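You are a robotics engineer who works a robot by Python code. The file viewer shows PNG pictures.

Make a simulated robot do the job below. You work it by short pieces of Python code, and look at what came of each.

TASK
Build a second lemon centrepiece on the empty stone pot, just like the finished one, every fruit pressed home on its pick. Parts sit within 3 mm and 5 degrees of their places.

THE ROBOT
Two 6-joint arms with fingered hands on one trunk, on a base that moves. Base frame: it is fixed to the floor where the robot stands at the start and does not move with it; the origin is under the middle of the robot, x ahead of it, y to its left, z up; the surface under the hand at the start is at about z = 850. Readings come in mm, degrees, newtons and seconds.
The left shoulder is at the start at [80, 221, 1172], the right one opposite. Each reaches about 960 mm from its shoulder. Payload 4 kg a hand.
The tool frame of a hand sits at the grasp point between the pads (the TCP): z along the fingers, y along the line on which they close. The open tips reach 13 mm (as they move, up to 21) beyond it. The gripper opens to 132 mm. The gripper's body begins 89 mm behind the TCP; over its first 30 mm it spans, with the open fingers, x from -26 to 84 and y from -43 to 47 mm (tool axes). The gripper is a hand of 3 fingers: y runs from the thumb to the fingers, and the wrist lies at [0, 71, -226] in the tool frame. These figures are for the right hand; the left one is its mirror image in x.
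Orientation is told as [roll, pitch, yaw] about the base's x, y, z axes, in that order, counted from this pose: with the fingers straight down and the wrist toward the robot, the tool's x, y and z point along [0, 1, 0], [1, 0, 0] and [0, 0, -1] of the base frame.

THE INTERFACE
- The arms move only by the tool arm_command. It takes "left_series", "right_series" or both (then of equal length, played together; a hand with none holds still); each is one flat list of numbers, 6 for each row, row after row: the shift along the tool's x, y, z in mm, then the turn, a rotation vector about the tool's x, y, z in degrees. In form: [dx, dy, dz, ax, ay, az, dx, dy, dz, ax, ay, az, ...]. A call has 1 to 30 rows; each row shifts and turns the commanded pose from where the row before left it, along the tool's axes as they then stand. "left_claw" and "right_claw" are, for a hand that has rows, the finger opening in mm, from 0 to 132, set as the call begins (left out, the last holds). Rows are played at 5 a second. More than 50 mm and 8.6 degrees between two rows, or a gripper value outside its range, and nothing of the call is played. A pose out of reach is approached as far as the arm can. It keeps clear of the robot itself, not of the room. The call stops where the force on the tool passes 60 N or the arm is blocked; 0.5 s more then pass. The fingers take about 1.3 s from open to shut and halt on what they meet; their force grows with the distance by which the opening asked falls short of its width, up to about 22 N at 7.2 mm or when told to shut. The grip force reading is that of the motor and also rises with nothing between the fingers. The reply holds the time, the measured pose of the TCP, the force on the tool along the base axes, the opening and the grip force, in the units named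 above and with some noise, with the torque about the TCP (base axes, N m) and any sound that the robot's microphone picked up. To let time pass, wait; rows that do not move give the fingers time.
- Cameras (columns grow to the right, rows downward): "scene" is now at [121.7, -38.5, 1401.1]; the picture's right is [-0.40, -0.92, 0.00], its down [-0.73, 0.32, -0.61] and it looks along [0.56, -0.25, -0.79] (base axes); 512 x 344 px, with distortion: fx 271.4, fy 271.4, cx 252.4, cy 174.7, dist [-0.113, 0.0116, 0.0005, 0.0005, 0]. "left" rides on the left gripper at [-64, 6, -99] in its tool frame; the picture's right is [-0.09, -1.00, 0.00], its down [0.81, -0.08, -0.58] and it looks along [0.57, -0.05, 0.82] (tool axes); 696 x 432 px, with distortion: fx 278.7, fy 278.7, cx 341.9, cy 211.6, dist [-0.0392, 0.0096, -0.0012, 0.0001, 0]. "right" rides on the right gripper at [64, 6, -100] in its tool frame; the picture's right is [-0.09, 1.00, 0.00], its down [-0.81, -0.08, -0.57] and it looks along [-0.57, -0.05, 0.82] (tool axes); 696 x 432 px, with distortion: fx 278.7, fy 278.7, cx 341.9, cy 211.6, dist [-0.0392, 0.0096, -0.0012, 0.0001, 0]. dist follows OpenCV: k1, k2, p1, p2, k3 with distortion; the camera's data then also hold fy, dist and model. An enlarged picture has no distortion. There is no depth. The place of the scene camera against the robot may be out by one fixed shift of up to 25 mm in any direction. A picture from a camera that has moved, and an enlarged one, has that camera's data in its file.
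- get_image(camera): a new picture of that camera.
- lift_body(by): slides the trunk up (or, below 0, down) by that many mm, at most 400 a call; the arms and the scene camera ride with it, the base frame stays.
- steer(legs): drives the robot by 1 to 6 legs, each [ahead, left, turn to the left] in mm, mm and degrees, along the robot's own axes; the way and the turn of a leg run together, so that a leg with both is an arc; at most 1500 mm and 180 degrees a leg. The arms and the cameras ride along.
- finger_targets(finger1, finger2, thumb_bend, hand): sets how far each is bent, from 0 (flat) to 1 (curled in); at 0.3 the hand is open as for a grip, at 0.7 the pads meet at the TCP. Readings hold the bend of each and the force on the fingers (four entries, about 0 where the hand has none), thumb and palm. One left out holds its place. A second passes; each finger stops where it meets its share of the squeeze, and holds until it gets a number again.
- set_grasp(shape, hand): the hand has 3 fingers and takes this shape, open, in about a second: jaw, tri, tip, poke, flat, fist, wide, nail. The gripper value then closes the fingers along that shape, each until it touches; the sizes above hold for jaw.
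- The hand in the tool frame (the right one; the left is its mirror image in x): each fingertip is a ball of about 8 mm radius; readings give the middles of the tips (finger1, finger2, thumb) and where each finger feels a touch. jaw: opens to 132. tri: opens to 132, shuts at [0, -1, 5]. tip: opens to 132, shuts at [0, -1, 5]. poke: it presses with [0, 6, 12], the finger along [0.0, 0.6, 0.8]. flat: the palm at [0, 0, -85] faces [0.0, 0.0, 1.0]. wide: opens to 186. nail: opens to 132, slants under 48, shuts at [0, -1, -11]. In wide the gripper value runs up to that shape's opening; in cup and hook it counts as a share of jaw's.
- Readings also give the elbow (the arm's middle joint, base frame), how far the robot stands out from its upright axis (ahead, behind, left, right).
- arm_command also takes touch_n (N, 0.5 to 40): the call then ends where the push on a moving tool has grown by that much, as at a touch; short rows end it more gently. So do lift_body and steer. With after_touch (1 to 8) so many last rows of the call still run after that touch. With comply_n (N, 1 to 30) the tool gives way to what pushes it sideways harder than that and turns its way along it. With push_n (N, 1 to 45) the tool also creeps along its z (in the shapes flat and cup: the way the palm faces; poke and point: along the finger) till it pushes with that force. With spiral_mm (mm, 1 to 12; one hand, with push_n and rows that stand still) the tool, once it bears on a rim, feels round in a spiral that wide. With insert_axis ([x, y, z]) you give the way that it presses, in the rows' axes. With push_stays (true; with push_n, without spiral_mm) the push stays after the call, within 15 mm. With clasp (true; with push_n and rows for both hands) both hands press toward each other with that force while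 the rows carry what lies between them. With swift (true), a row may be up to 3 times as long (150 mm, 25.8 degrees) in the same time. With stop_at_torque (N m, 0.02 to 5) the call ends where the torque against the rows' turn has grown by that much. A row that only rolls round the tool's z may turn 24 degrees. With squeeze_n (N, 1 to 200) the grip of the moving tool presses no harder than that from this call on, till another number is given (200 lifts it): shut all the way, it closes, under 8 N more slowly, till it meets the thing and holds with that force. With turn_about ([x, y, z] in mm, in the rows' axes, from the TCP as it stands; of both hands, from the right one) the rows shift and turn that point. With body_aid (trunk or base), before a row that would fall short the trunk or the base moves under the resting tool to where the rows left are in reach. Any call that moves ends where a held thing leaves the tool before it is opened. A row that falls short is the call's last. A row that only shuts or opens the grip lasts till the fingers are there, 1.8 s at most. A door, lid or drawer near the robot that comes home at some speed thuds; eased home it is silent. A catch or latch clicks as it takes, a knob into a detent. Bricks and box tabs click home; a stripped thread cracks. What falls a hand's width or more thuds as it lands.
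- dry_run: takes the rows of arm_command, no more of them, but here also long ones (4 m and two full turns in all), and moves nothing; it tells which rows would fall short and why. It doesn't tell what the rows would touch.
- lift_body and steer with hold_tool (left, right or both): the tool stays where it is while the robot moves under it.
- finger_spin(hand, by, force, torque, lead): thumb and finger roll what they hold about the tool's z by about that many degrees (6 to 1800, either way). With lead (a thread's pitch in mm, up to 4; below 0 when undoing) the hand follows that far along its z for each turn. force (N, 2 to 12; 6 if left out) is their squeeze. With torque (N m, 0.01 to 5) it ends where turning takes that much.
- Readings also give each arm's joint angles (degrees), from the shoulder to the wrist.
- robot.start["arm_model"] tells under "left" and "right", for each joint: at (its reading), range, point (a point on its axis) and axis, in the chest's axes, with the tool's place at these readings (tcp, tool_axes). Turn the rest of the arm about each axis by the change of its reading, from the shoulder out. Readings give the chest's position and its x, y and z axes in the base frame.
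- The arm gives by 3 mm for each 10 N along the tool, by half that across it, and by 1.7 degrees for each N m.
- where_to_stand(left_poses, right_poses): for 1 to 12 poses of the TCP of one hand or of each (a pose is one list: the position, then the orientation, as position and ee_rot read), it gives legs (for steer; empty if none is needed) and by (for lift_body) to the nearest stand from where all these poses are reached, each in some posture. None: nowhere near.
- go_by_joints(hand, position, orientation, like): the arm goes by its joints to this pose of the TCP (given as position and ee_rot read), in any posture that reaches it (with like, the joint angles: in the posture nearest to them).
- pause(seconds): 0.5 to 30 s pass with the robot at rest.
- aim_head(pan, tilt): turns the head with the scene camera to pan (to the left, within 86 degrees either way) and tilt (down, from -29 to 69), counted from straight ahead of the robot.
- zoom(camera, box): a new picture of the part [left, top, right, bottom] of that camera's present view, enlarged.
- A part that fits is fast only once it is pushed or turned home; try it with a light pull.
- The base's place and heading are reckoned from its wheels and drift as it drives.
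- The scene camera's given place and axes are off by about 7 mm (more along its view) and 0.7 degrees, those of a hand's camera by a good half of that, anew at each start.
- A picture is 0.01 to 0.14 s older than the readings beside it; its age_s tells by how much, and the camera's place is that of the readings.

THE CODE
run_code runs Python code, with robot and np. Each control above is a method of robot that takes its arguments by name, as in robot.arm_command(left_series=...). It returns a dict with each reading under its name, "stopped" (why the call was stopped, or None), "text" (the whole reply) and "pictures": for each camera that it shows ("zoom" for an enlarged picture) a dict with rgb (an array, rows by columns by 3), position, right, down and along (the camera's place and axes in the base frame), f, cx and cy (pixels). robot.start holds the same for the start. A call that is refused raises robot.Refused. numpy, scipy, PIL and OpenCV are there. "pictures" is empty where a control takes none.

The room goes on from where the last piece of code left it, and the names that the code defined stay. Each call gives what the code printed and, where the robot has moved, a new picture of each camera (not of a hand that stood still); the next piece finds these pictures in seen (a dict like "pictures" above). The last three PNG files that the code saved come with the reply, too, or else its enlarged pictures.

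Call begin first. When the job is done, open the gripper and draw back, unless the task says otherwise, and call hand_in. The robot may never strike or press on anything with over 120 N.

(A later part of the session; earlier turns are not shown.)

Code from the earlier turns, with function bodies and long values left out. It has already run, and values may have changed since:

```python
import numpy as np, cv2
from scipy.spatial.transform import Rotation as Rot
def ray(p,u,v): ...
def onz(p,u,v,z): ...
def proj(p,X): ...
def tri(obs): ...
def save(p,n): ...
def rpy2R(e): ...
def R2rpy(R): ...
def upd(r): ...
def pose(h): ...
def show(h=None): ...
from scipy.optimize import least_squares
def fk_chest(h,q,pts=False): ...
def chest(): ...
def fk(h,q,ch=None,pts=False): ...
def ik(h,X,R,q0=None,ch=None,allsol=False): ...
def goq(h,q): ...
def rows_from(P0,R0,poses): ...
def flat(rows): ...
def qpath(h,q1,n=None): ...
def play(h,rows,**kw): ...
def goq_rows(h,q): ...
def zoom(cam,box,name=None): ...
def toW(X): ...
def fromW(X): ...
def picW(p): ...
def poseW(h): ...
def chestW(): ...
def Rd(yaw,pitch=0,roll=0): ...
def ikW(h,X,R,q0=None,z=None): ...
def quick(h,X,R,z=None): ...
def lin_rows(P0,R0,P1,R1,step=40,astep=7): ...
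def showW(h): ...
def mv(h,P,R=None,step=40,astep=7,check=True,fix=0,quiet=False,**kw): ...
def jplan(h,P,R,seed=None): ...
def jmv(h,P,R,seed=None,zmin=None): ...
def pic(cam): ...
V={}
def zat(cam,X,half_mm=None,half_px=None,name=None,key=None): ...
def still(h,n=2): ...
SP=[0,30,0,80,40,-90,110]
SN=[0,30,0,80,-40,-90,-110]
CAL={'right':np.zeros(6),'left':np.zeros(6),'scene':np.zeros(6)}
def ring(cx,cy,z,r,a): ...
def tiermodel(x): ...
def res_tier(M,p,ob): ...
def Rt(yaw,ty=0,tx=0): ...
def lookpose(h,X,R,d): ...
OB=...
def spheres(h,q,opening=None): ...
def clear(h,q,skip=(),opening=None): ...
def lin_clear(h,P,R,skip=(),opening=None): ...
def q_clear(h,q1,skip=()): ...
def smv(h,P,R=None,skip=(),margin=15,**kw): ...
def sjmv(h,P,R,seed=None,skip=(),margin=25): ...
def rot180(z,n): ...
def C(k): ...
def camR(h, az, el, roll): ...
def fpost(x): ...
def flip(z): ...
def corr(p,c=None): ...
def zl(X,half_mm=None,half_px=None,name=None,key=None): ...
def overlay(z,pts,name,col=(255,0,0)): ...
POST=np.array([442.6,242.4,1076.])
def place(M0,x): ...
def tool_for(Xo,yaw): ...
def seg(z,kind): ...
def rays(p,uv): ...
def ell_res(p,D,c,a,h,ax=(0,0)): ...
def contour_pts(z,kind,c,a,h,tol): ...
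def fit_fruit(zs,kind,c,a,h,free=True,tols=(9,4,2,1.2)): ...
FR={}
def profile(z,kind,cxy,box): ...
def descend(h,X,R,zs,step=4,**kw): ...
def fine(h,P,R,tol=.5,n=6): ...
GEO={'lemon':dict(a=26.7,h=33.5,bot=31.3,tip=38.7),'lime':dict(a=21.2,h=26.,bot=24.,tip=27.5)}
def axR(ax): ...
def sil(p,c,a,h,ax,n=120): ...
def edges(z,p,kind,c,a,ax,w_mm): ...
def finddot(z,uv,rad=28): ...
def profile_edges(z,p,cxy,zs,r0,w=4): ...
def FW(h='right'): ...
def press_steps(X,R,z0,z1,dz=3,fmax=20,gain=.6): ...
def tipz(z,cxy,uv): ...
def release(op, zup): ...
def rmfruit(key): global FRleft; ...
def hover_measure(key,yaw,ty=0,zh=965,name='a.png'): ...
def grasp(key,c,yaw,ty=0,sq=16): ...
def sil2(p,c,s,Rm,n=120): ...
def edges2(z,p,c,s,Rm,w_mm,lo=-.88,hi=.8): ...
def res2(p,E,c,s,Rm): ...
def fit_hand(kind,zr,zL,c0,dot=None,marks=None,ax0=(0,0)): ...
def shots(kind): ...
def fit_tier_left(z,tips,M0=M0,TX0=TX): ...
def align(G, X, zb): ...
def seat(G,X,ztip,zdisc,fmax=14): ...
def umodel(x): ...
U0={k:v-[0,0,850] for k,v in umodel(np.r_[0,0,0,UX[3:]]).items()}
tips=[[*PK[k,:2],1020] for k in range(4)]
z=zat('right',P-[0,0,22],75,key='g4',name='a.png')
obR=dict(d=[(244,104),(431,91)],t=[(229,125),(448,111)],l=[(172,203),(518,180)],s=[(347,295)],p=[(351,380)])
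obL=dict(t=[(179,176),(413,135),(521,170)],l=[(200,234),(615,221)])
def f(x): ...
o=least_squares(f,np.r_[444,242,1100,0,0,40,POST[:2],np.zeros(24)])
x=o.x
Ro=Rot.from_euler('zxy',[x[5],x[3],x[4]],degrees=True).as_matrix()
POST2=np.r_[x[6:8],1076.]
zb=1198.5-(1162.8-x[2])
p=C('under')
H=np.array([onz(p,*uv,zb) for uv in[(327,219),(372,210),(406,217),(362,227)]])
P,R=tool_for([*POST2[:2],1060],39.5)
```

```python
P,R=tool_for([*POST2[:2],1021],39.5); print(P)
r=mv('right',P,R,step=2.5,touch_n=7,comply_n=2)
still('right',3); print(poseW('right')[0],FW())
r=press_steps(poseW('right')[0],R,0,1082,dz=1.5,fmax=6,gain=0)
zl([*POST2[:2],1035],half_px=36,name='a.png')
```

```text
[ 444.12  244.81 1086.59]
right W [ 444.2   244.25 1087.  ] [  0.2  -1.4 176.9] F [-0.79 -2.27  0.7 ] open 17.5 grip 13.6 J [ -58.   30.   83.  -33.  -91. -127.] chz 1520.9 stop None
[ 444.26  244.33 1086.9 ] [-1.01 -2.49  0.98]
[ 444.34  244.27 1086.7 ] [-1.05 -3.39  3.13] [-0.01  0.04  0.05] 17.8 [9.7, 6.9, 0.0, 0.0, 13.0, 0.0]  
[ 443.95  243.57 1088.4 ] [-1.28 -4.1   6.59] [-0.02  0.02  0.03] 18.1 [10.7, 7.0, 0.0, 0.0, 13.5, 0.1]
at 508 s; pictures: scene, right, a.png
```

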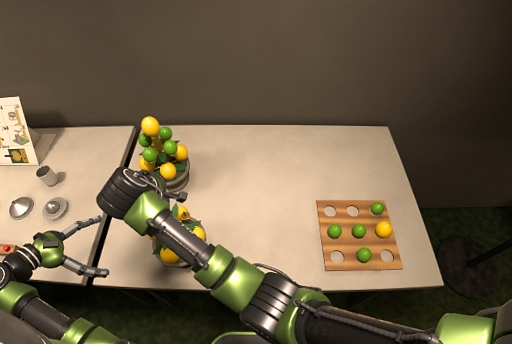

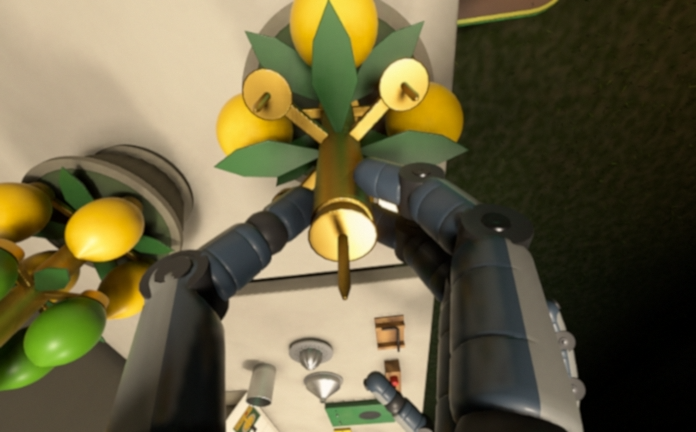

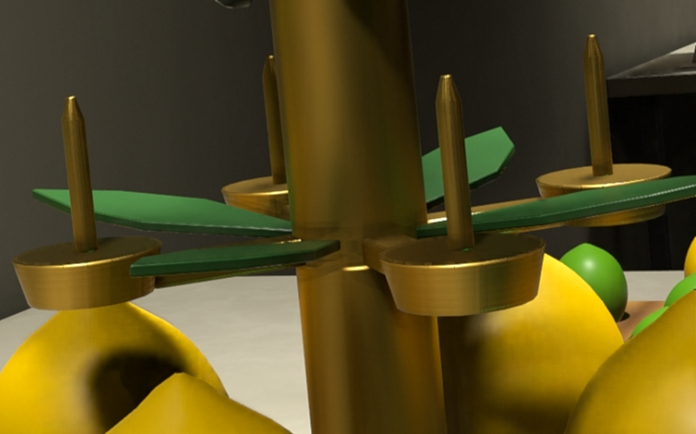

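```python
release(56,1175)
OB['up']=[(441.3,243.4,73,850,1062),(441.3,243.4,13,850,1107),(441.3,243.4,3,850,1135)]
del OB['post']
smv('right',[442,200,1190],Rd(178),right_claw=110,margin=5); still('right',4)
R=camR('left',98,8,185);P=lookpose('left',[441,243,1075],R,300); print(P,lin_clear('left',P,R))
smv('left',P,R); still('left',3)
UXP=np.r_[POST2[:2],1024.7,0,0,39.5]; pts=np.vstack(list(place(U0,UXP).values()))
z=zat('right',[441,243,1065],80,key='t3'); overlay(z,pts,'a.png')
z=zl([441,243,1080],62,key='t3l'); overlay(z,pts,'b.png')
```

```text
unloaded [ 443.93  243.71 1088.8 ] [-1.22 -4.55  3.22]
right W [ 445.75  241.28 1174.7 ] [  0.   -1.4 176.3] F [ 0.17  0.74 -0.1 ] open 55.8 grip 0.1 J [ -57.   36.   90.  -34. -102. -134.] chz 1519.5 stop None
right W [ 441.14  200.74 1190.5 ] [  0.    0.  178.2] F [-0.1  0.2 -0.7] open 109.8 grip 0.0 J [ -56.   32.  100.  -34. -104. -140.] chz 1519.5 stop None
[ 416.63  422.04 1097.39] (108.0, 'up', 'finger')
left W [ 417.49  425.59 1099.4 ] [  46.7    8.8 -176.6] F [-0.09  0.56  0.5 ] open 131.9 grip 0.0 J [  58.    8.  102.   67. -100.  161.] chz 1519.5 stop None
at 519 s; pictures: scene, right, left, a.png, b.png
```

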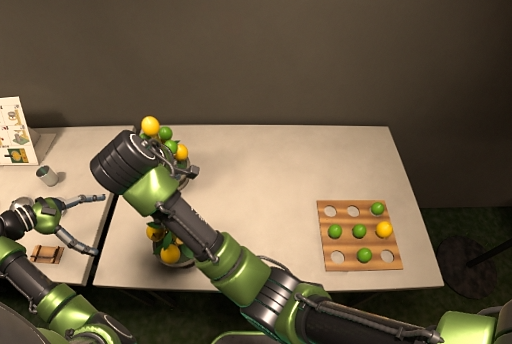

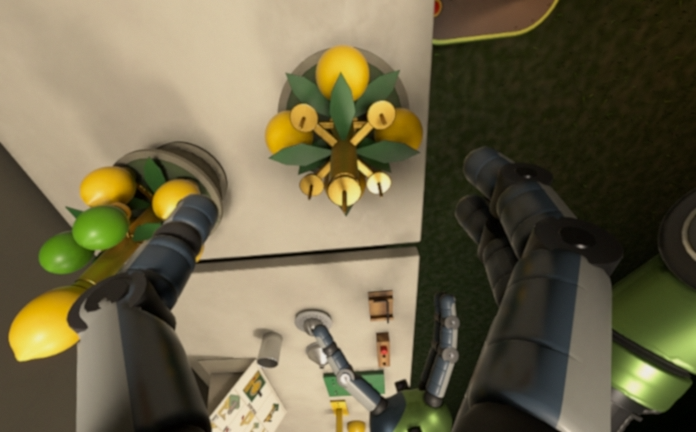

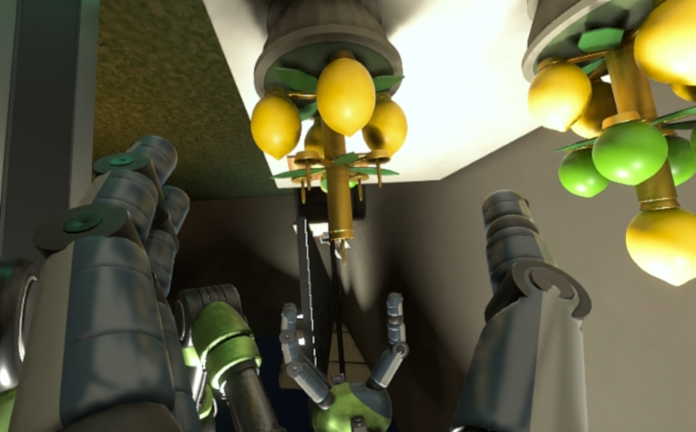

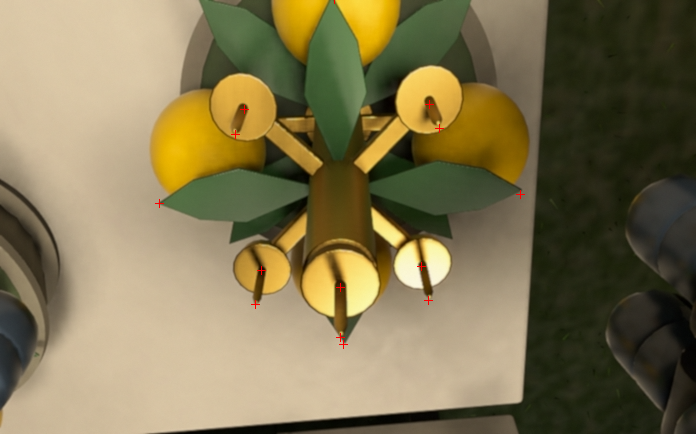

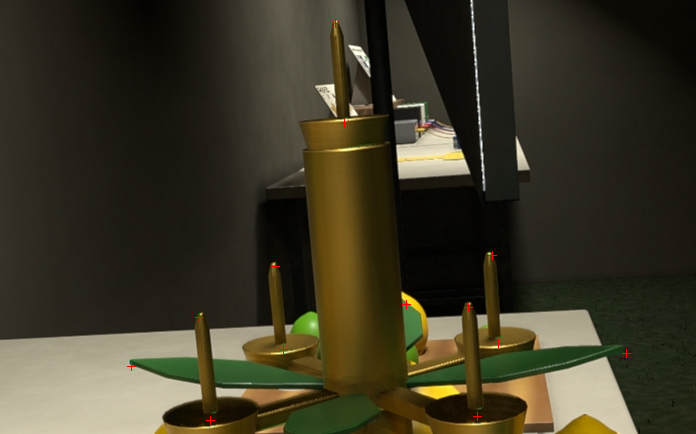

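```python
O4={'t3':dict(d=[(243,107),(429,99),(262,268),(422,262)],t=[(236,130),(439,123),(257,301),(430,296)],l=[(160,203),(521,190)],s=[(341,283)],p=[(341,333)]),
't3l':dict(t=[(199,313),(273,262),(468,303),(489,252)],p=[(336,20)],l=[(130,362),(623,346)])}
def f(x):
    M=place(U0,x[:6]); out=[]
    for i,(k,ob) in enumerate(O4.items()):
        e=x[6+6*i:12+6*i]; out+=res_tier(M,corr(V[k],CAL[V[k]['cam']]+e),ob)+list(e[:3]/.6)+list(e[3:]/.12)
    return np.r_[out,(x[2]-1024.7)/.8,(x[:2]-POST2[:2])/1.5]
o=least_squares(f,np.r_[UXP,np.zeros(12)]); UXP=o.x[:6].copy(); print(o.x,np.sqrt((o.fun**2).mean()))
UM=place(U0,UXP); PK=UM['t']; print(UM)
sv=OB['up']; OB['up']=sv[1:]
for k,yaws in[(3,(200,210,220)),(2,(130,140,150,290,300,310)),(0,(130,140,150,290,300,310)),(1,(200,210,220))]:
    for yaw in yaws:
        qs=[ikW('right',[*PK[k,:2],z],Rd(yaw),SN if yaw<230 else SP) for z in(1062,1110,1180)]
        print(k,yaw,[q[0][[5,6]].round(0).tolist() if q else None for q in qs], clear('right',qs[0][0],opening=54) if qs[0] else '')
OB['up']=sv
```

```text
[ 441.28  242.12 1024.74   -0.07   -0.13   40.04   -0.18    0.14   -0.25
    0.01   -0.03   -0.02   -0.17   -0.33   -0.25    0.1    -0.05   -0.  ] 0.5821809762017839
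{'d': array([[ 479.2 ,  274.01, 1032.94],
       [ 409.38,  280.07, 1032.78],
       [ 403.31,  210.24, 1032.85],
       [ 473.14,  204.18, 1033.01]]), 'l': array([[ 447.53,  314.5 , 1038.21],
       [ 368.88,  248.41, 1038.11],
       [ 434.96,  169.76, 1038.35],
       [ 513.61,  235.85, 1038.45]]), 't': array([[ 479.14,  274.04, 1060.73],
       [ 409.31,  280.1 , 1060.56],
       [ 403.25,  210.27, 1060.63],
       [ 473.08,  204.21, 1060.79]]), 's': array([[ 441.09,  242.21, 1106.35]]), 'p': array([[ 441.03,  242.24, 1133.97]])}
3 200 [[-77.0, -152.0], [-84.0, -154.0], [-93.0, -157.0]] (15.2, 'up', 'palm')
3 210 [[-75.0, -162.0], [-82.0, -164.0], [-91.0, -166.0]] (15.2, 'up', 'palm')
3 220 [None, None, None] 
2 130 [None, None, None] 
2 140 [[-111.0, -96.0], None, None] (15.2, 'up', 'palm')
2 150 [[-106.0, -104.0], [-111.0, -109.0], None] (15.2, 'up', 'palm')
2 290 [[-93.0, 124.0], [-99.0, 128.0], [-106.0, 134.0]] (15.2, 'up', 'palm')
2 300 [[-98.0, 116.0], [-103.0, 120.0], [-111.0, 127.0]] (13.6, 'up', 'cam')
2 310 [[-103.0, 108.0], [-108.0, 113.0], None] (10.9, 'up', 'cam')
0 130 [[-104.0, -80.0], [-109.0, -85.0], None] (11.4, 'up', 'cam')
0 140 [[-99.0, -89.0], [-105.0, -94.0], [-112.0, -100.0]] (11.6, 'up', 'cam')
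0 150 [[-95.0, -98.0], [-100.0, -103.0], [-107.0, -109.0]] (13.8, 'up', 'palm')
0 290 [[-85.0, 117.0], [-90.0, 121.0], [-98.0, 127.0]] (13.8, 'up', 'palm')
0 300 [[-90.0, 108.0], [-95.0, 112.0], [-102.0, 118.0]] (13.8, 'up', 'palm')
0 310 [[-94.0, 99.0], [-100.0, 104.0], [-107.0, 110.0]] (13.8, 'up', 'palm')
1 200 [[-79.0, -142.0], [-85.0, -144.0], [-93.0, -148.0]] (13.8, 'up', 'palm')
1 210 [[-75.0, -152.0], [-82.0, -154.0], [-91.0, -157.0]] (13.8, 'up', 'palm')
1 220 [[-73.0, -162.0], [-80.0, -164.0], [-89.0, -166.0]] (11.6, 'up', 'cam')
at 519 s; pictures: none, as the robot has not moved
```

```python
GEO['lime']=dict(a=21.2,h=26.,bot=25.,tip=28.3)
smv('right',[450,60,1190],Rd(175),margin=10)
smv('right',[490,-230,1050],Rd(140))
c=hover_measure((1,0),135,0,zh=955)
z=zl([FR[1,0][0],FR[1,0][1],880],half_px=36)
```

```text
right W [ 450.03   58.32 1187.4 ] [  0.1  -0.1 175. ] F [-0.37 -0.85 -0.2 ] open 109.8 grip 0.0 J [ -43.   19.  120.  -30. -108. -150.] chz 1520.6 stop None
right W [ 490.66 -229.42 1051.2 ] [  0.   -0.1 140. ] F [-0.29 -0.4  -0.1 ] open 109.8 grip 0.0 J [  -6.    0.  118.  -27.  -88. -142.] chz 1519.9 stop None
right W [ 494.56 -259.94  953.4 ] [ -0.1   0.2 135.1] F [ 0.65 -0.47  1.  ] open 63.1 grip 0.1 J [  -2.   -2.  104.  -29.  -74. -133.] chz 1519.9 stop None
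fruit at [ 494.35 -263.75   22.58] resid 0.06 n 120 prev [ 495.64 -263.98  873.52]
at 525 s; pictures: scene, right, a.png
```

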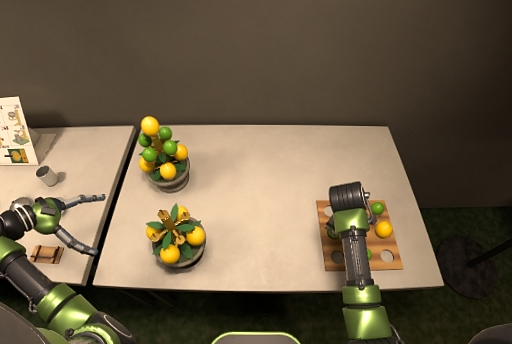

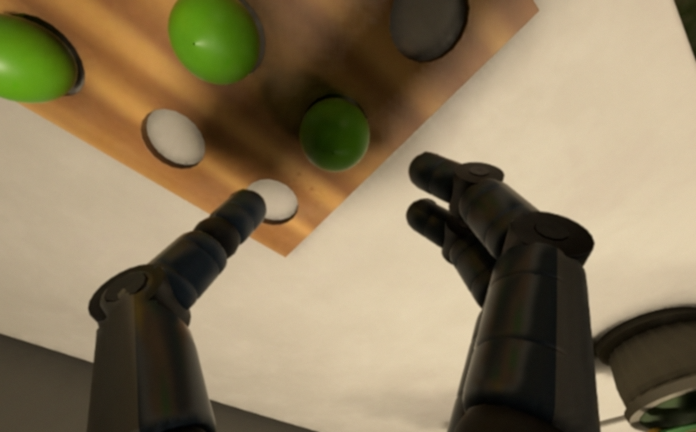

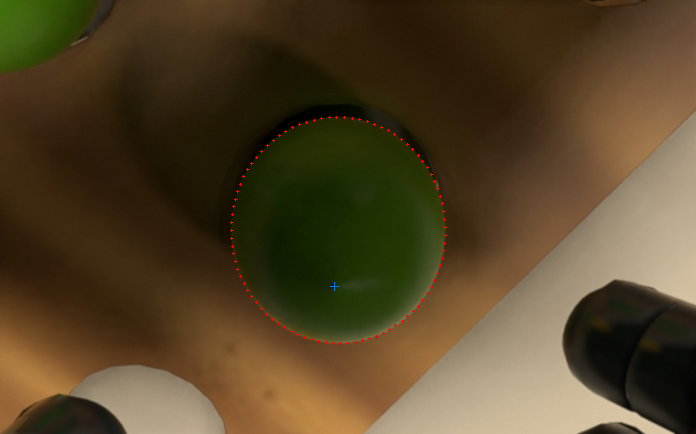

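```python
GEO['lime']=dict(a=22.5,h=26.5,bot=25.,tip=28.3)
grasp((1,0),c,135,0,sq=14)
R=Rd(212)
smv('right',[490,-150,1100],Rd(150))
smv('right',[485,100,1130],Rd(190))
smv('right',[PK[3,0]+3,PK[3,1]-4,1125],R,margin=5)
OB['up0']=OB['up'][:1]; OB['up']=OB['up'][1:]
smv('right',[PK[3,0],PK[3,1],1106],R,skip=('up0',),margin=4,step=8); still('right')
zr,zL,c=shots('lime'); G=fit_hand('lime',zr,zL,c)
z=zl([441,242,1060],45,key='tl'); overlay(z,PK,'c.png')
```

```text
right W [ 495.24 -267.35  882.6 ] [ -0.2   0.  135. ] F [-0.07 -0.94 -0.3 ] open 63.2 grip 0.0 J [  -0.   -2.   92.  -30.  -63. -128.] chz 1519.9 stop None
right W [ 494.13 -263.09  882.8 ] [ -0.2   0.1 135. ] F [-0.18 -0.24 -0.6 ] open 63.2 grip 0.1 J [  -1.   -2.   93.  -31.  -63. -127.] chz 1519.9 stop None
right W [ 494.09 -263.31  882.8 ] [  0.    0.1 135.1] F [ 0.18 -0.26 -0.1 ] open 36.9 grip 14.1 J [  -1.   -2.   92.  -31.  -63. -127.] chz 1519.9 stop None
[6.3, 6.3, 0.0, 0.1, 12.8, 0.0] [[9.2, 22.2, 4.8], [-9.3, 21.3, 5.2], [1.1, -20.0, 4.2]]
right W [ 496.45 -261.93  983.7 ] [ -0.1   0.1 135.2] F [ 1.23  0.34 -0.9 ] open 36.9 grip 14.0 J [  -1.   -1.  108.  -28.  -78. -136.] chz 1519.9 stop None
right W [ 488.34 -150.1  1098.9 ] [  0.2  -0.2 149.8] F [-0.2 -0.1  0. ] open 36.8 grip 13.9 J [ -17.    5.  122.  -28.  -96. -145.] chz 1519.9 stop None
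right W [ 486.02   98.67 1130.5 ] [   0.    0. -170.] F [-0.9   0.29 -0.5 ] open 36.3 grip 14.3 J [ -42.   19.  108.  -20.  -92. -155.] chz 1520.1 stop None
right W [ 473.75  200.54 1124.9 ] [   0.     0.1 -148. ] F [-0.87  0.51 -0.6 ] open 36.3 grip 14.2 J [ -49.   26.   97.  -11.  -84. -166.] chz 1520.1 stop None
right W [ 474.86  205.29 1107.2 ] [   0.     0.1 -148.1] F [ 0.16 -0.12 -1.4 ] open 36.3 grip 14.0 J [ -49.   25.   95.  -11.  -81. -165.] chz 1520.1 stop None
dot [340, 352] 0.82
centre [ 473.03  203.57 1098.12] tilt [ 0.11 -0.31] a [21.69 22.88] Loff [-0.3  -0.87] bottom [ 473.17  203.62 1073.12] med 0.06 in tool [-0.04  2.48  9.47]
at 547 s; pictures: scene, right, a.png, b.png, c.png
```

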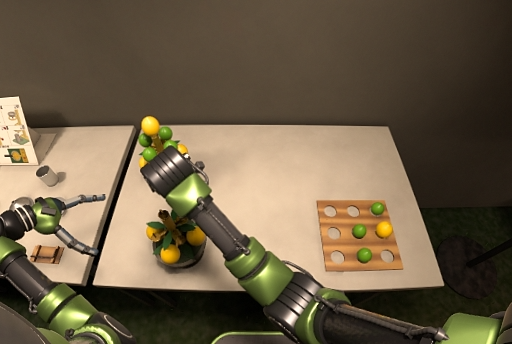

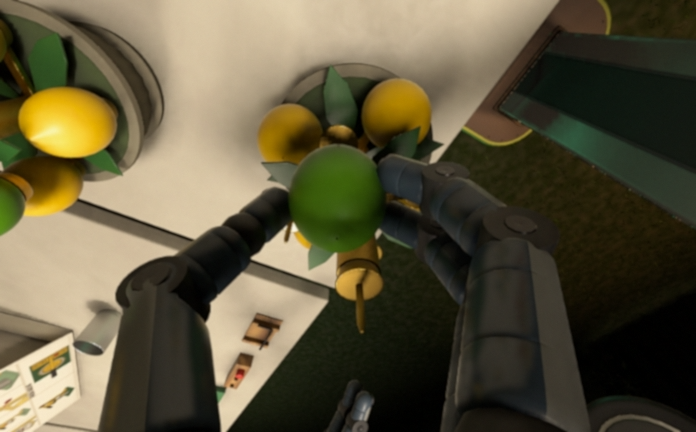

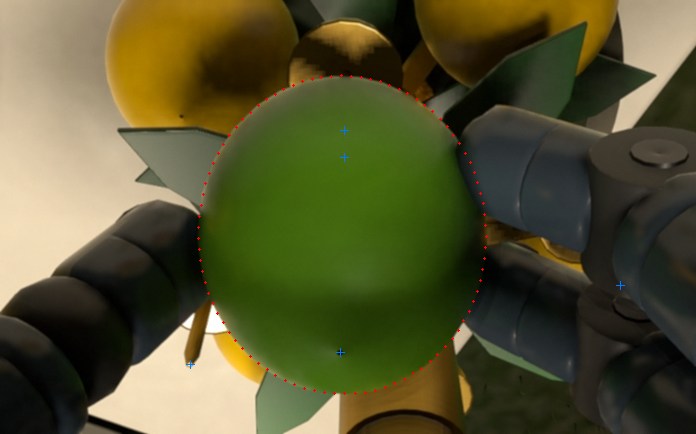

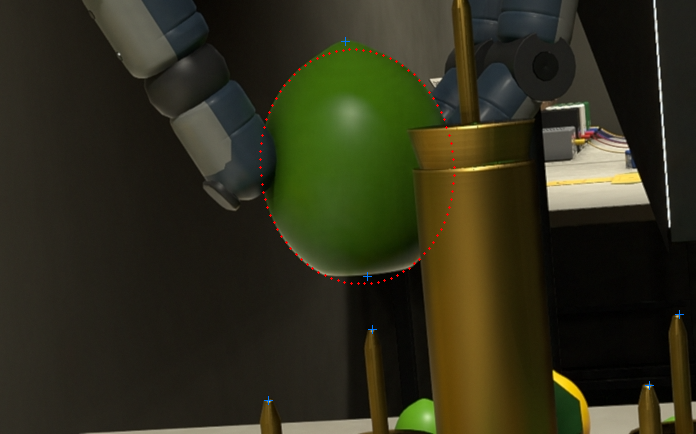

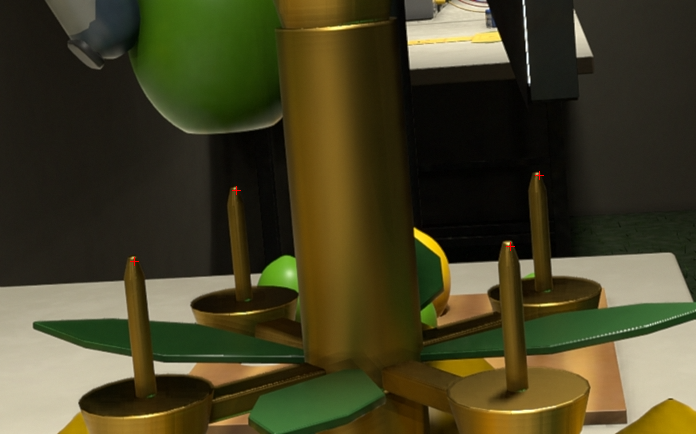

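```python
seat(G,PK[3],1060.7,1032.9,fmax=13)
z=zl([*PK[3,:2],1060],42,key='chk'); overlay(z,[[*PK[3,:2],1086.4],*PK],'b.png')
```

```text
right W [ 475.23  205.64 1099.  ] [  -0.1   -0.5 -148.1] F [ 0.18 -0.26 -0.2 ] open 36.5 grip 14.0 J [ -49.   25.   94.  -11.  -80. -165.] chz 1520.1 stop None
expected seat z 1067.362841774656
   [ 475.26  205.   1096.  ] [-0.36  0.17 -0.37]
   [ 475.87  204.31 1090.8 ] [ 0.25  0.16 -0.45]
   [ 475.6   205.12 1086.3 ] [-0.19  0.25 -0.65]
   [ 475.24  206.5  1085.6 ] [-0.2  -0.24 -0.76]
   [ 474.88  205.15 1079.9 ] [-0.61  0.59 -0.5 ]
   [ 475.31  205.58 1075.7 ] [-0.42 -0.08  0.24]
   [ 476.65  205.72 1072.6 ] [-0.58  0.19 -0.75]
   [ 475.21  205.78 1070.  ] [ 0.11 -0.36 -0.78]
[ 474.16  205.18 1069.  ] [-0.02 -0.18 -0.56] [-0.   -0.04  0.  ] 36.5 [6.2, 6.2, 0.0, 0.0, 12.1, 0.1]  
[ 475.22  205.28 1066.5 ] [-0.03 -0.52 -0.51] [0.01 0.03 0.  ] 36.5 [6.8, 5.9, 0.0, 0.1, 12.2, 0.1]  
[ 474.6   205.11 1066.1 ] [ 0.21 -0.35  4.17] [ 0.02  0.03 -0.04] 36.8 [7.4, 6.3, 0.0, 0.0, 13.0, 0.0]  
[ 474.98  205.45 1065.6 ] [-0.18 -0.73  6.12] [-0.03  0.06  0.04] 36.7 [7.8, 6.8, 0.0, 0.0, 13.3, 0.0]  
[ 475.68  206.43 1064.5 ] [-1.42  0.19  9.48] [0.01 0.06 0.04] 36.9 [8.0, 7.5, 0.0, 0.0, 13.7, 0.1]  
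[ 476.62  205.   1064.  ] [-1.4   1.14 13.19] [-0.    0.06  0.04] 37.4 [8.3, 7.9, 0.1, 0.0, 14.5, 0.0]
at 561 s; pictures: scene, right, b.png
```

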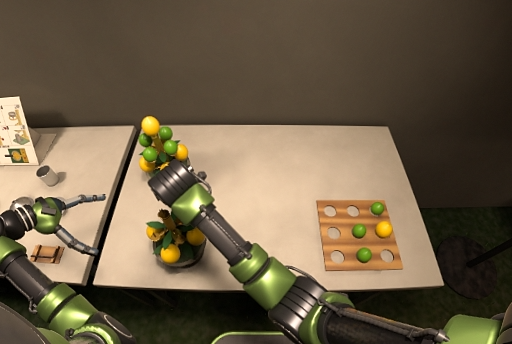

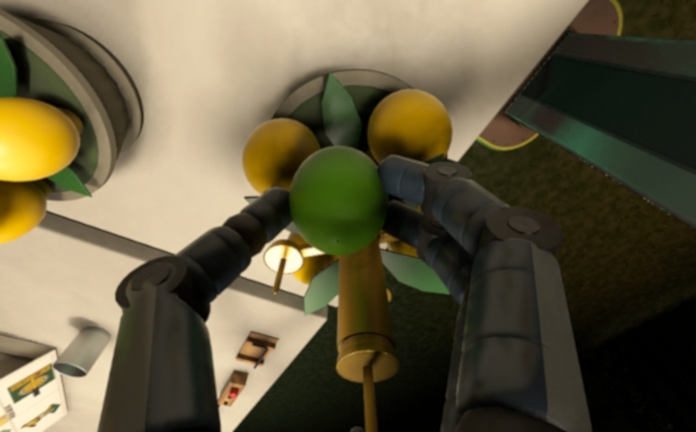

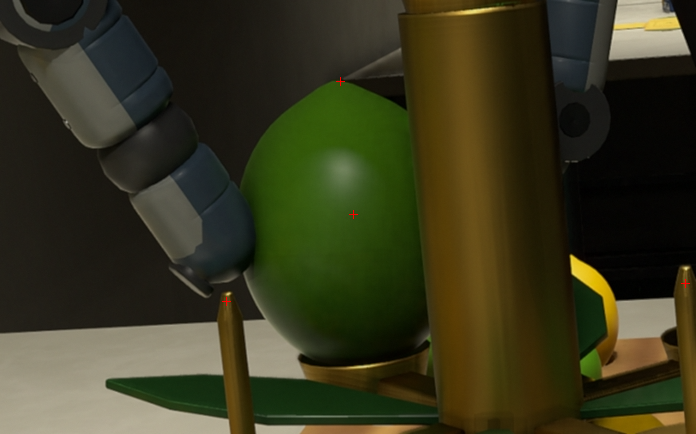

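```python
release(54,1150)
OB['placed'].append((PK[3,0],PK[3,1],23,850,1087))
z=zl([441,242,1075],55,key='tl'); overlay(z,[[*PK[3,:2],1086.4],*PK,*UM['p']],'c.png')
smv('right',[490,100,1160],Rd(200),margin=8)
smv('right',[520,-220,1100],Rd(150))
sjmv('right',[560,-380,1050],Rd(225),SP)
c=hover_measure((2,2),225,0,zh=960)
```

```text
unloaded [ 475.53  206.04 1063.2 ] [-1.17  1.23  2.5 ]
right W [ 475.8   203.87 1150.9 ] [   0.1   -0.3 -148.1] F [-0.38  1.01  0.1 ] open 53.5 grip 0.0 J [ -49.   28.   98.  -11.  -87. -167.] chz 1520.8 stop None
right W [ 489.5    98.36 1159.5 ] [  -0.1    0.1 -159.9] F [ 0.7   0.11 -0.9 ] open 53.5 grip 0.0 J [ -41.   21.  111.  -13.  -94. -165.] chz 1520.8 stop None
right W [ 518.55 -220.63 1101.8 ] [ -0.2  -0.4 149.9] F [ 0.39  0.71 -0.1 ] open 53.5 grip 0.1 J [  -5.    7.  120.  -21.  -92. -153.] chz 1521.0 stop None
right W [ 558.83 -380.92 1048.4 ] [  -0.    -0.2 -135.1] F [0.54 0.23 0.6 ] open 53.5 grip 0.2 J [ 26.  18.  95.  38. -96. 119.] chz 1520.1 stop None
right W [ 578.03 -437.51  962.6 ] [   0.1    0.3 -135.1] F [-0.12 -0.16 -0.4 ] open 63.1 grip 0.0 J [ 31.  23.  74.  39. -86. 105.] chz 1520.1 stop None
fruit at [ 577.21 -435.6    22.54] resid 0.05 n 119 prev [ 577.54 -435.25  873.86]
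at 585 s; pictures: scene, right, c.png, a.png
```

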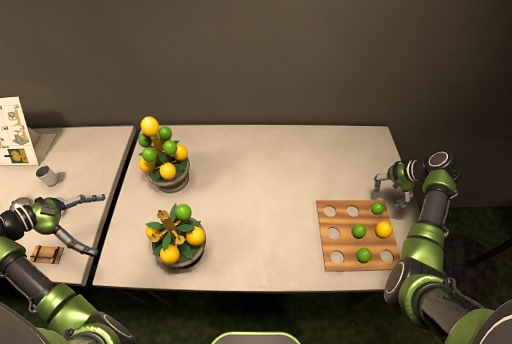

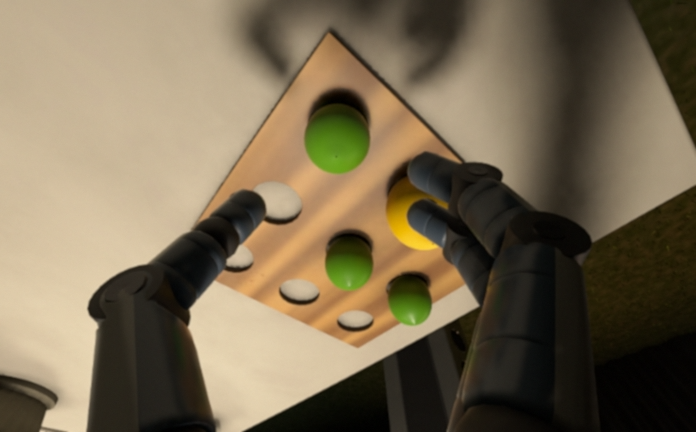

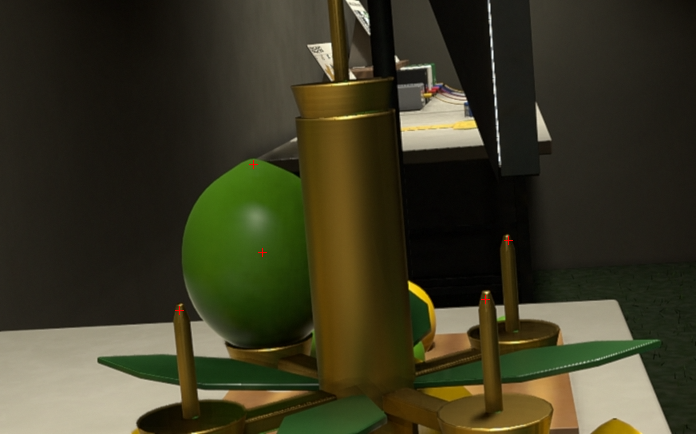

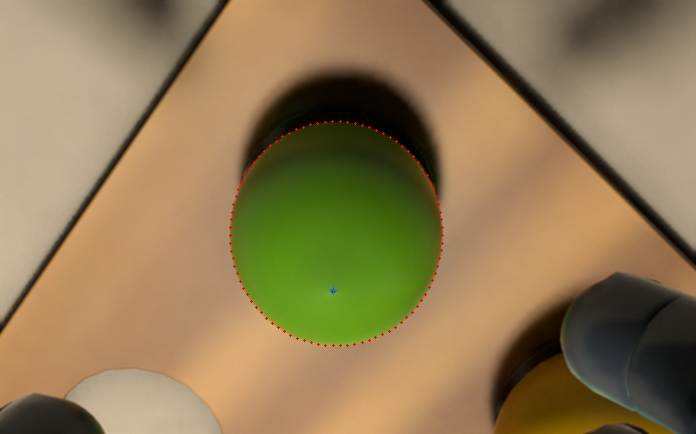

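```python
grasp((2,2),c,225,0,sq=14)
R=Rd(302)
smv('right',[520,-150,1090],Rd(245))
smv('right',[400,80,1120],Rd(275))
smv('right',[375,185,1122],R,margin=8)
smv('right',[PK[2,0]-2,PK[2,1]-1,1120],R,margin=5,step=10)
smv('right',[PK[2,0]-1,PK[2,1]+2,1106],R,skip=('up0',),margin=4,step=8); still('right')
zr,zL,c=shots('lime'); G=fit_hand('lime',zr,zL,c)
z=zl([441,242,1060],45,key='tl'); overlay(z,PK,'c.png')
```

```text
right W [ 576.12 -435.38  881.7 ] [   0.2    0.1 -135.4] F [-0.76  0.31 -0.3 ] open 63.1 grip 0.1 J [ 30.  24.  58.  40. -75.  96.] chz 1520.1 stop None
right W [ 577.96 -435.74  881.7 ] [  -0.2   -0.3 -134.8] F [-0.01 -0.36 -0.4 ] open 63.1 grip 0.1 J [ 30.  25.  57.  40. -75.  96.] chz 1520.1 stop None
right W [ 577.72 -435.56  881.3 ] [  -0.2   -0.3 -134.8] F [0.06 0.08 0.1 ] open 37.1 grip 14.1 J [ 30.  25.  57.  40. -75.  96.] chz 1520.1 stop None
[6.6, 6.3, 0.1, 0.0, 12.8, 0.0] [[8.8, 21.2, 5.0], [-9.1, 21.7, 4.8], [-1.0, -19.8, 5.0]]
right W [ 579.18 -436.62  980.7 ] [  -0.2   -0.3 -134.8] F [-0.1 -0.3 -0.7] open 36.9 grip 14.1 J [ 30.  23.  76.  38. -88. 107.] chz 1520.1 stop None
right W [ 518.45 -145.91 1090.  ] [   0.3   -0.1 -115.5] F [-0.34 -0.13 -0.8 ] open 36.7 grip 14.1 J [  -2.   10.  113.   36. -101.  130.] chz 1520.0 stop None
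right W [ 398.14   79.45 1119.3 ] [ -0.3   0.5 -84.7] F [-0.26 -0.18  0.6 ] open 36.3 grip 14.2 J [ -35.   10.  119.   36. -104.  136.] chz 1520.0 stop None
right W [ 374.36  183.5  1122.3 ] [  0.1  -0.2 -58. ] F [-0.22  0.04 -0.4 ] open 36.3 grip 14.2 J [ -46.   21.  103.   41. -108.  122.] chz 1519.7 stop None
right W [ 403.13  209.32 1121.5 ] [  0.   -0.2 -58. ] F [ 0.87  0.35 -0.1 ] open 36.3 grip 13.9 J [ -46.   27.   95.   40. -106.  120.] chz 1519.7 stop None
right W [ 402.93  211.94 1106.5 ] [  0.    0.1 -58. ] F [-0.08  0.06  0.3 ] open 36.3 grip 13.9 J [ -46.   26.   93.   40. -104.  119.] chz 1519.7 stop None
dot [335, 370] 0.85
centre [ 401.56  209.15 1098.02] tilt [0.33 0.53] a [21.61 22.81] Loff [-0.7   0.44] bottom [ 401.32  209.29 1073.02] med 0.06 in tool [-2.53  1.41  8.58]
at 608 s; pictures: scene, right, a.png, b.png, c.png
```

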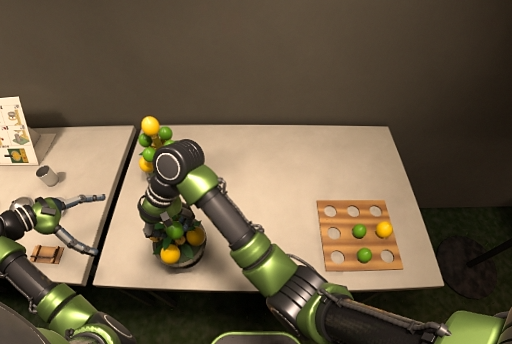

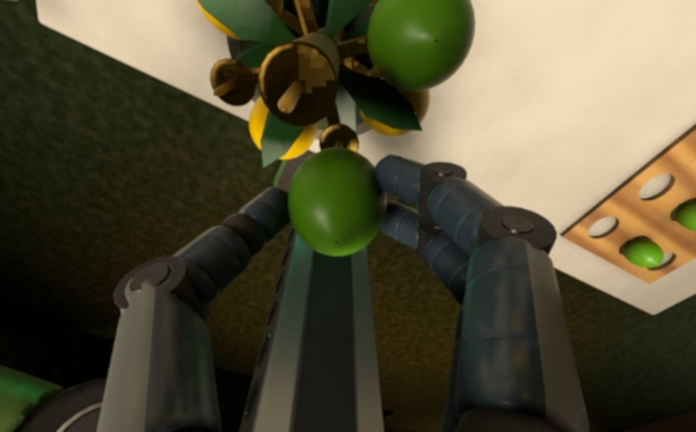

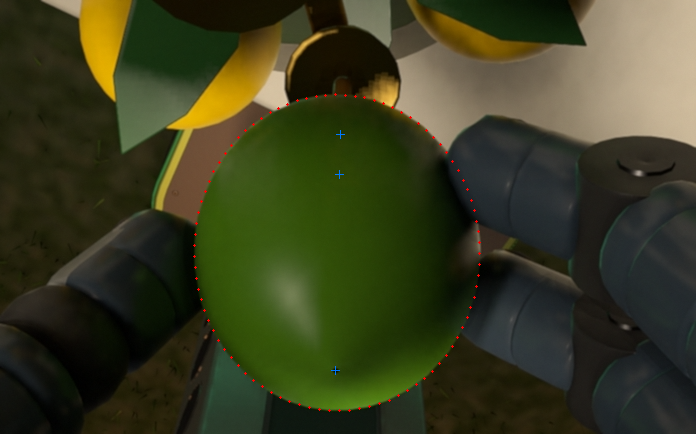

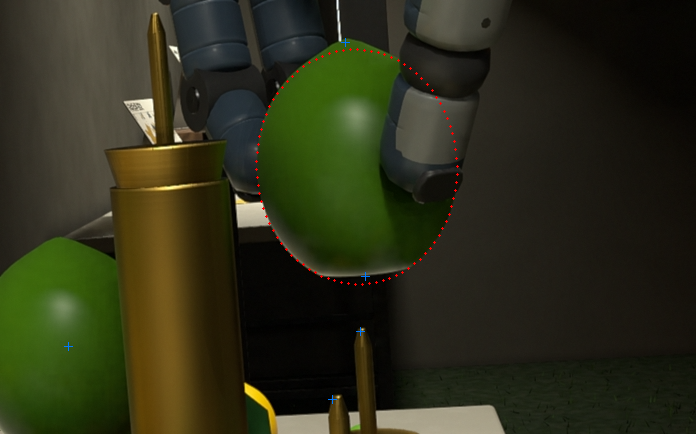

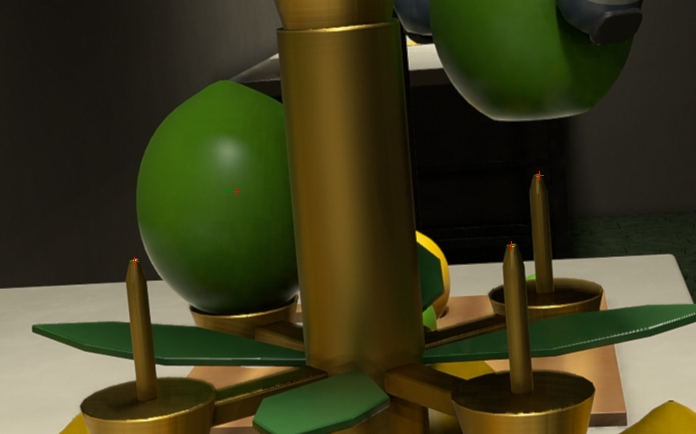

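```python
X=PK[2,:2]+[-.5,0]
seat(G,X,1060.7,1032.9,fmax=13)
z=zl([*PK[2,:2],1060],42,key='chk'); overlay(z,[[*PK[2,:2],1086.4],*PK],'b.png')
```

```text
right W [ 404.42  212.46 1098.4 ] [  0.1  -0.4 -58. ] F [-0.25 -0.68 -1.1 ] open 36.3 grip 14.4 J [ -46.   26.   92.   39. -103.  118.] chz 1519.7 stop None
expected seat z 1066.4820623165274
   [ 404.    213.76 1093.9 ] [-0.22  0.42 -0.5 ]
   [ 404.01  213.26 1091.2 ] [ 0.11  0.14 -0.73]
   [ 405.63  212.08 1086.3 ] [ 0.01  0.08 -0.27]
   [ 404.85  212.89 1082.9 ] [-0.56 -1.1  -0.2 ]
   [ 403.63  212.05 1077.  ] [ 0.12 -0.05 -0.31]
   [ 404.23  211.86 1074.3 ] [ 0.06 -0.6  -0.02]
   [ 403.45  213.17 1070.6 ] [ 0.31 -0.21 -0.58]
[ 403.83  211.66 1068.3 ] [ 0.04 -0.17 -0.33] [-0.01 -0.03  0.  ] 36.0 [6.7, 6.9, 0.0, 0.0, 13.0, 0.0]  
[ 402.35  213.35 1066.4 ] [ 0.1   0.04 -0.89] [-0.03 -0.02 -0.01] 36.0 [6.8, 6.8, 0.0, 0.1, 12.8, 0.1]  
[ 403.51  211.89 1065.3 ] [-0.75  0.14  1.13] [ 0.02 -0.03  0.04] 36.0 [6.6, 6.7, 0.0, 0.0, 13.6, 0.0]  
[ 403.94  212.32 1064.7 ] [-1.35 -0.48  5.64] [-0.03 -0.02  0.01] 36.0 [7.1, 7.1, 0.0, 0.0, 13.8, 0.1]  
[ 403.98  212.54 1064.3 ] [-3.17 -2.9  10.26] [-0.02  0.01  0.01] 36.5 [7.8, 8.0, 0.1, 0.0, 13.8, 0.0]  
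[ 403.48  212.53 1064.  ] [-4.32 -4.29 12.7 ] [-0.06 -0.04  0.04] 37.2 [8.2, 8.5, 0.0, 0.1, 13.7, 0.0]  
[ 402.55  214.82 1063.9 ] [-4.49 -5.16 16.82] [-0.06 -0.04 -0.02] 37.2 [8.3, 9.4, 0.1, 0.0, 14.3, 0.1]
at 621 s; pictures: scene, right, b.png
```

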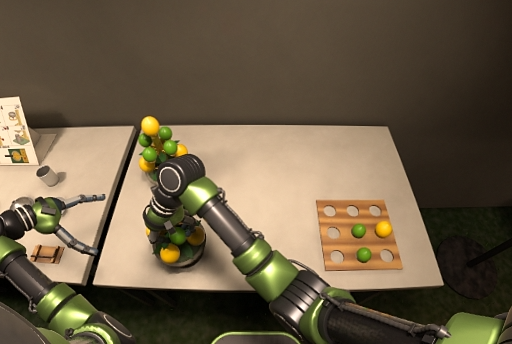

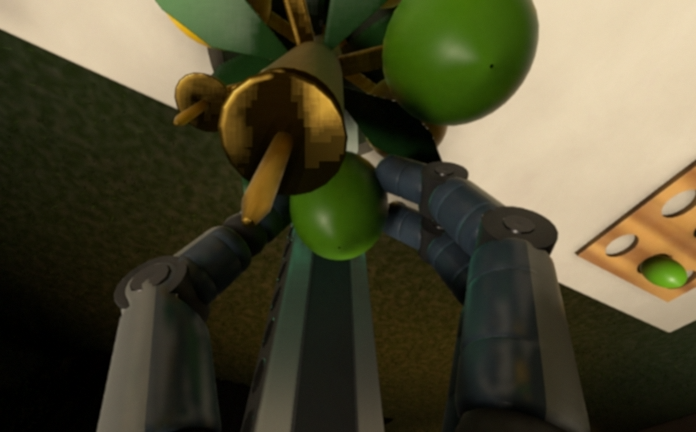

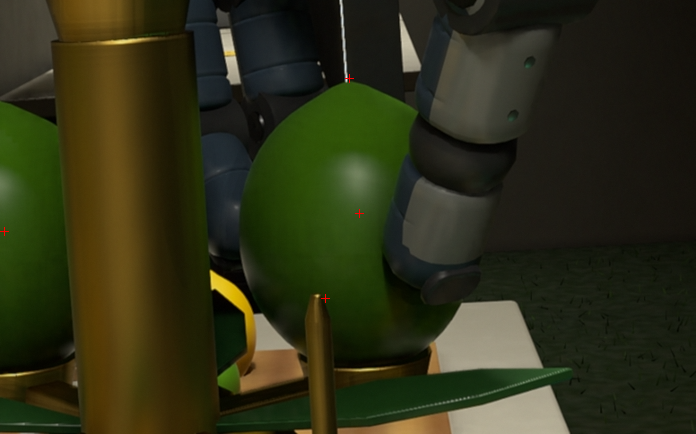

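```python
P0,R0=poseW('right'); play('right',[np.r_[R0.T@[-1,-1.5,2],0,0,0],np.zeros(6),np.zeros(6)])
release(54,1135)
OB['placed'].append((PK[2,0],PK[2,1],23,850,1087))
smv('right',[385,170,1140],Rd(295),margin=8)
smv('right',[410,60,1140],Rd(275),margin=8)
z=zl([441,242,1075],55,key='tl'); overlay(z,[[*PK[3,:2],1086.4],[*PK[2,:2],1086.4],*PK,*UM['p']],'c.png')
smv('right',[500,-300,1050],Rd(228))
c=hover_measure((1,1),225,0,zh=960)
```

```text
unloaded [ 402.53  213.1  1064.8 ] [-1.99 -0.92  3.03]
right W [ 404.49  212.91 1135.6 ] [  0.4  -0.5 -58. ] F [-1.39  0.64 -0.2 ] open 53.6 grip 0.0 J [ -46.   28.   95.   40. -107.  121.] chz 1520.2 stop None
right W [ 382.6   170.35 1139.1 ] [ -0.1   0.3 -65.1] F [ 0.57  0.45 -0.5 ] open 53.6 grip 0.0 J [ -44.   21.  107.   40. -108.  129.] chz 1520.2 stop None
right W [ 412.15   60.12 1139.5 ] [  0.    0.2 -84.9] F [0.95 0.79 0.8 ] open 53.6 grip 0.0 J [ -32.   12.  120.   37. -108.  136.] chz 1520.2 stop None
right W [ 500.08 -303.38 1054.2 ] [   0.4    0.  -131.9] F [ 0.43 -0.43  1.  ] open 53.6 grip 0.0 J [ 20.   6. 112.  37. -98. 124.] chz 1520.8 stop None
right W [ 493.43 -348.61  961.7 ] [  -0.4   -0.2 -134.8] F [0.32 0.26 1.  ] open 63.0 grip 0.0 J [ 26.   4.  98.  38. -89. 112.] chz 1520.8 stop None
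fruit at [ 493.45 -351.45   22.31] resid 0.04 n 117 prev [ 494.78 -349.2   873.12]
at 638 s; pictures: scene, right, c.png, a.png
```

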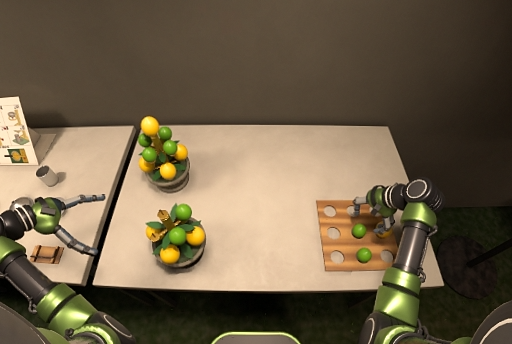

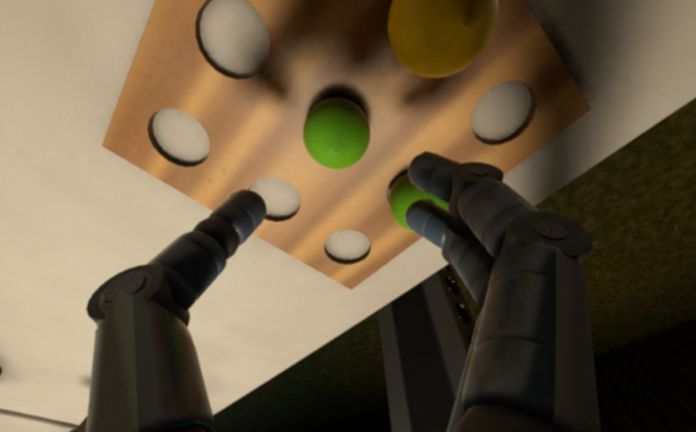

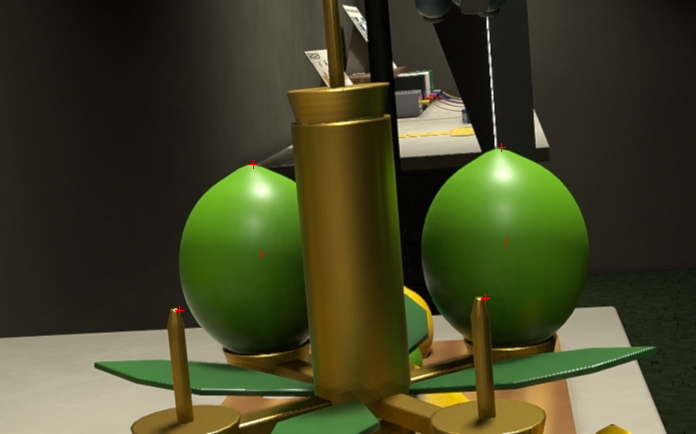

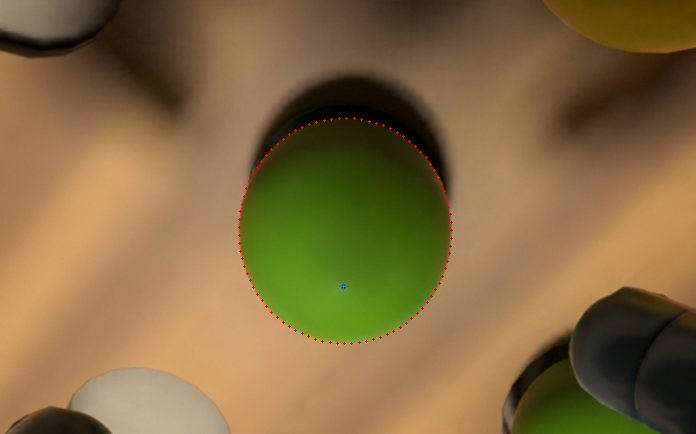

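```python
grasp((1,1),c,225,0,sq=14)
R=Rd(306)
smv('right',[540,-150,1100],Rd(245))
smv('right',[550,130,1140],Rd(280))
smv('right',[530,260,1140],Rd(300),margin=10)
smv('right',[PK[0,0]+2,PK[0,1]+2,1130],R,margin=5,step=12)
smv('right',[PK[0,0]+1,PK[0,1]+2,1106],R,skip=('up0',),margin=4,step=8); still('right')
zr,zL,c=shots('lime'); G=fit_hand('lime',zr,zL,c)
z=zl([441,242,1060],45,key='tl'); overlay(z,PK,'c.png')
```

```text
right W [ 493.7  -352.15  882.3 ] [   0.     0.2 -134.7] F [ 0.82 -1.09  0.4 ] open 63.0 grip 0.1 J [ 26.   5.  85.  39. -78. 104.] chz 1520.8 stop None
right W [ 493.7  -352.15  882.3 ] [   0.     0.2 -134.7] F [ 0.82 -1.09  0.4 ] open 63.0 grip 0.1 J [ 26.   5.  85.  39. -78. 104.] chz 1520.8 stop None
right W [ 493.86 -352.26  882.1 ] [   0.     0.2 -134.7] F [-0.27 -0.54  0.7 ] open 38.0 grip 9.3 J [ 26.   5.  85.  39. -78. 104.] chz 1520.8 stop None
[4.3, 3.8, 0.1, 0.1, 8.1, 0.1] [[9.0, 21.4, 5.6], [-9.2, 23.2, 4.3], [-1.1, -20.3, 3.4]]
right W [ 495.56 -353.5   982.2 ] [   0.1    0.2 -134.7] F [-0.84 -0.13 -1.1 ] open 38.0 grip 9.5 J [ 26.   5. 101.  38. -91. 114.] chz 1520.8 stop None
right W [ 538.44 -150.04 1102.7 ] [   0.     0.  -115.2] F [-0.24 -0.32 -0.4 ] open 37.2 grip 13.7 J [  -1.   14.  111.   36. -102.  130.] chz 1520.2 stop None
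right W [ 552.68  132.07 1139.4 ] [ -0.1   0.1 -80.4] F [-0.23  0.54 -1.4 ] open 37.2 grip 14.0 J [ -30.   34.   85.   38. -100.  124.] chz 1521.3 stop None
right W [ 528.21  260.35 1137.4 ] [  0.4  -0.2 -59.9] F [ 0.1  0.3 -1. ] open 37.2 grip 14.0 J [-41.  47.  62.  39. -98. 110.] chz 1521.3 stop None
right W [ 478.97  274.24 1131.1 ] [ -0.1   0.  -53.6] F [ 0.16 -0.12 -1.4 ] open 37.2 grip 14.1 J [ -45.   43.   67.   40. -100.  109.] chz 1520.1 stop None
right W [ 480.76  277.39 1105.1 ] [ -0.1   0.  -54.1] F [-0.96 -0.29 -0.7 ] open 37.2 grip 13.8 J [-45.  43.  64.  40. -97. 107.] chz 1520.1 stop None
dot [345, 373] 0.15
centre [ 479.56  273.06 1096.  ] tilt [-0.07 -0.67] a [21.6  22.86] Loff [ 0.84 -1.33] bottom [ 479.85  273.04 1071.01] med 0.07 in tool [-3.09  3.09  9.1 ]
at 659 s; pictures: scene, right, a.png, b.png, c.png
```

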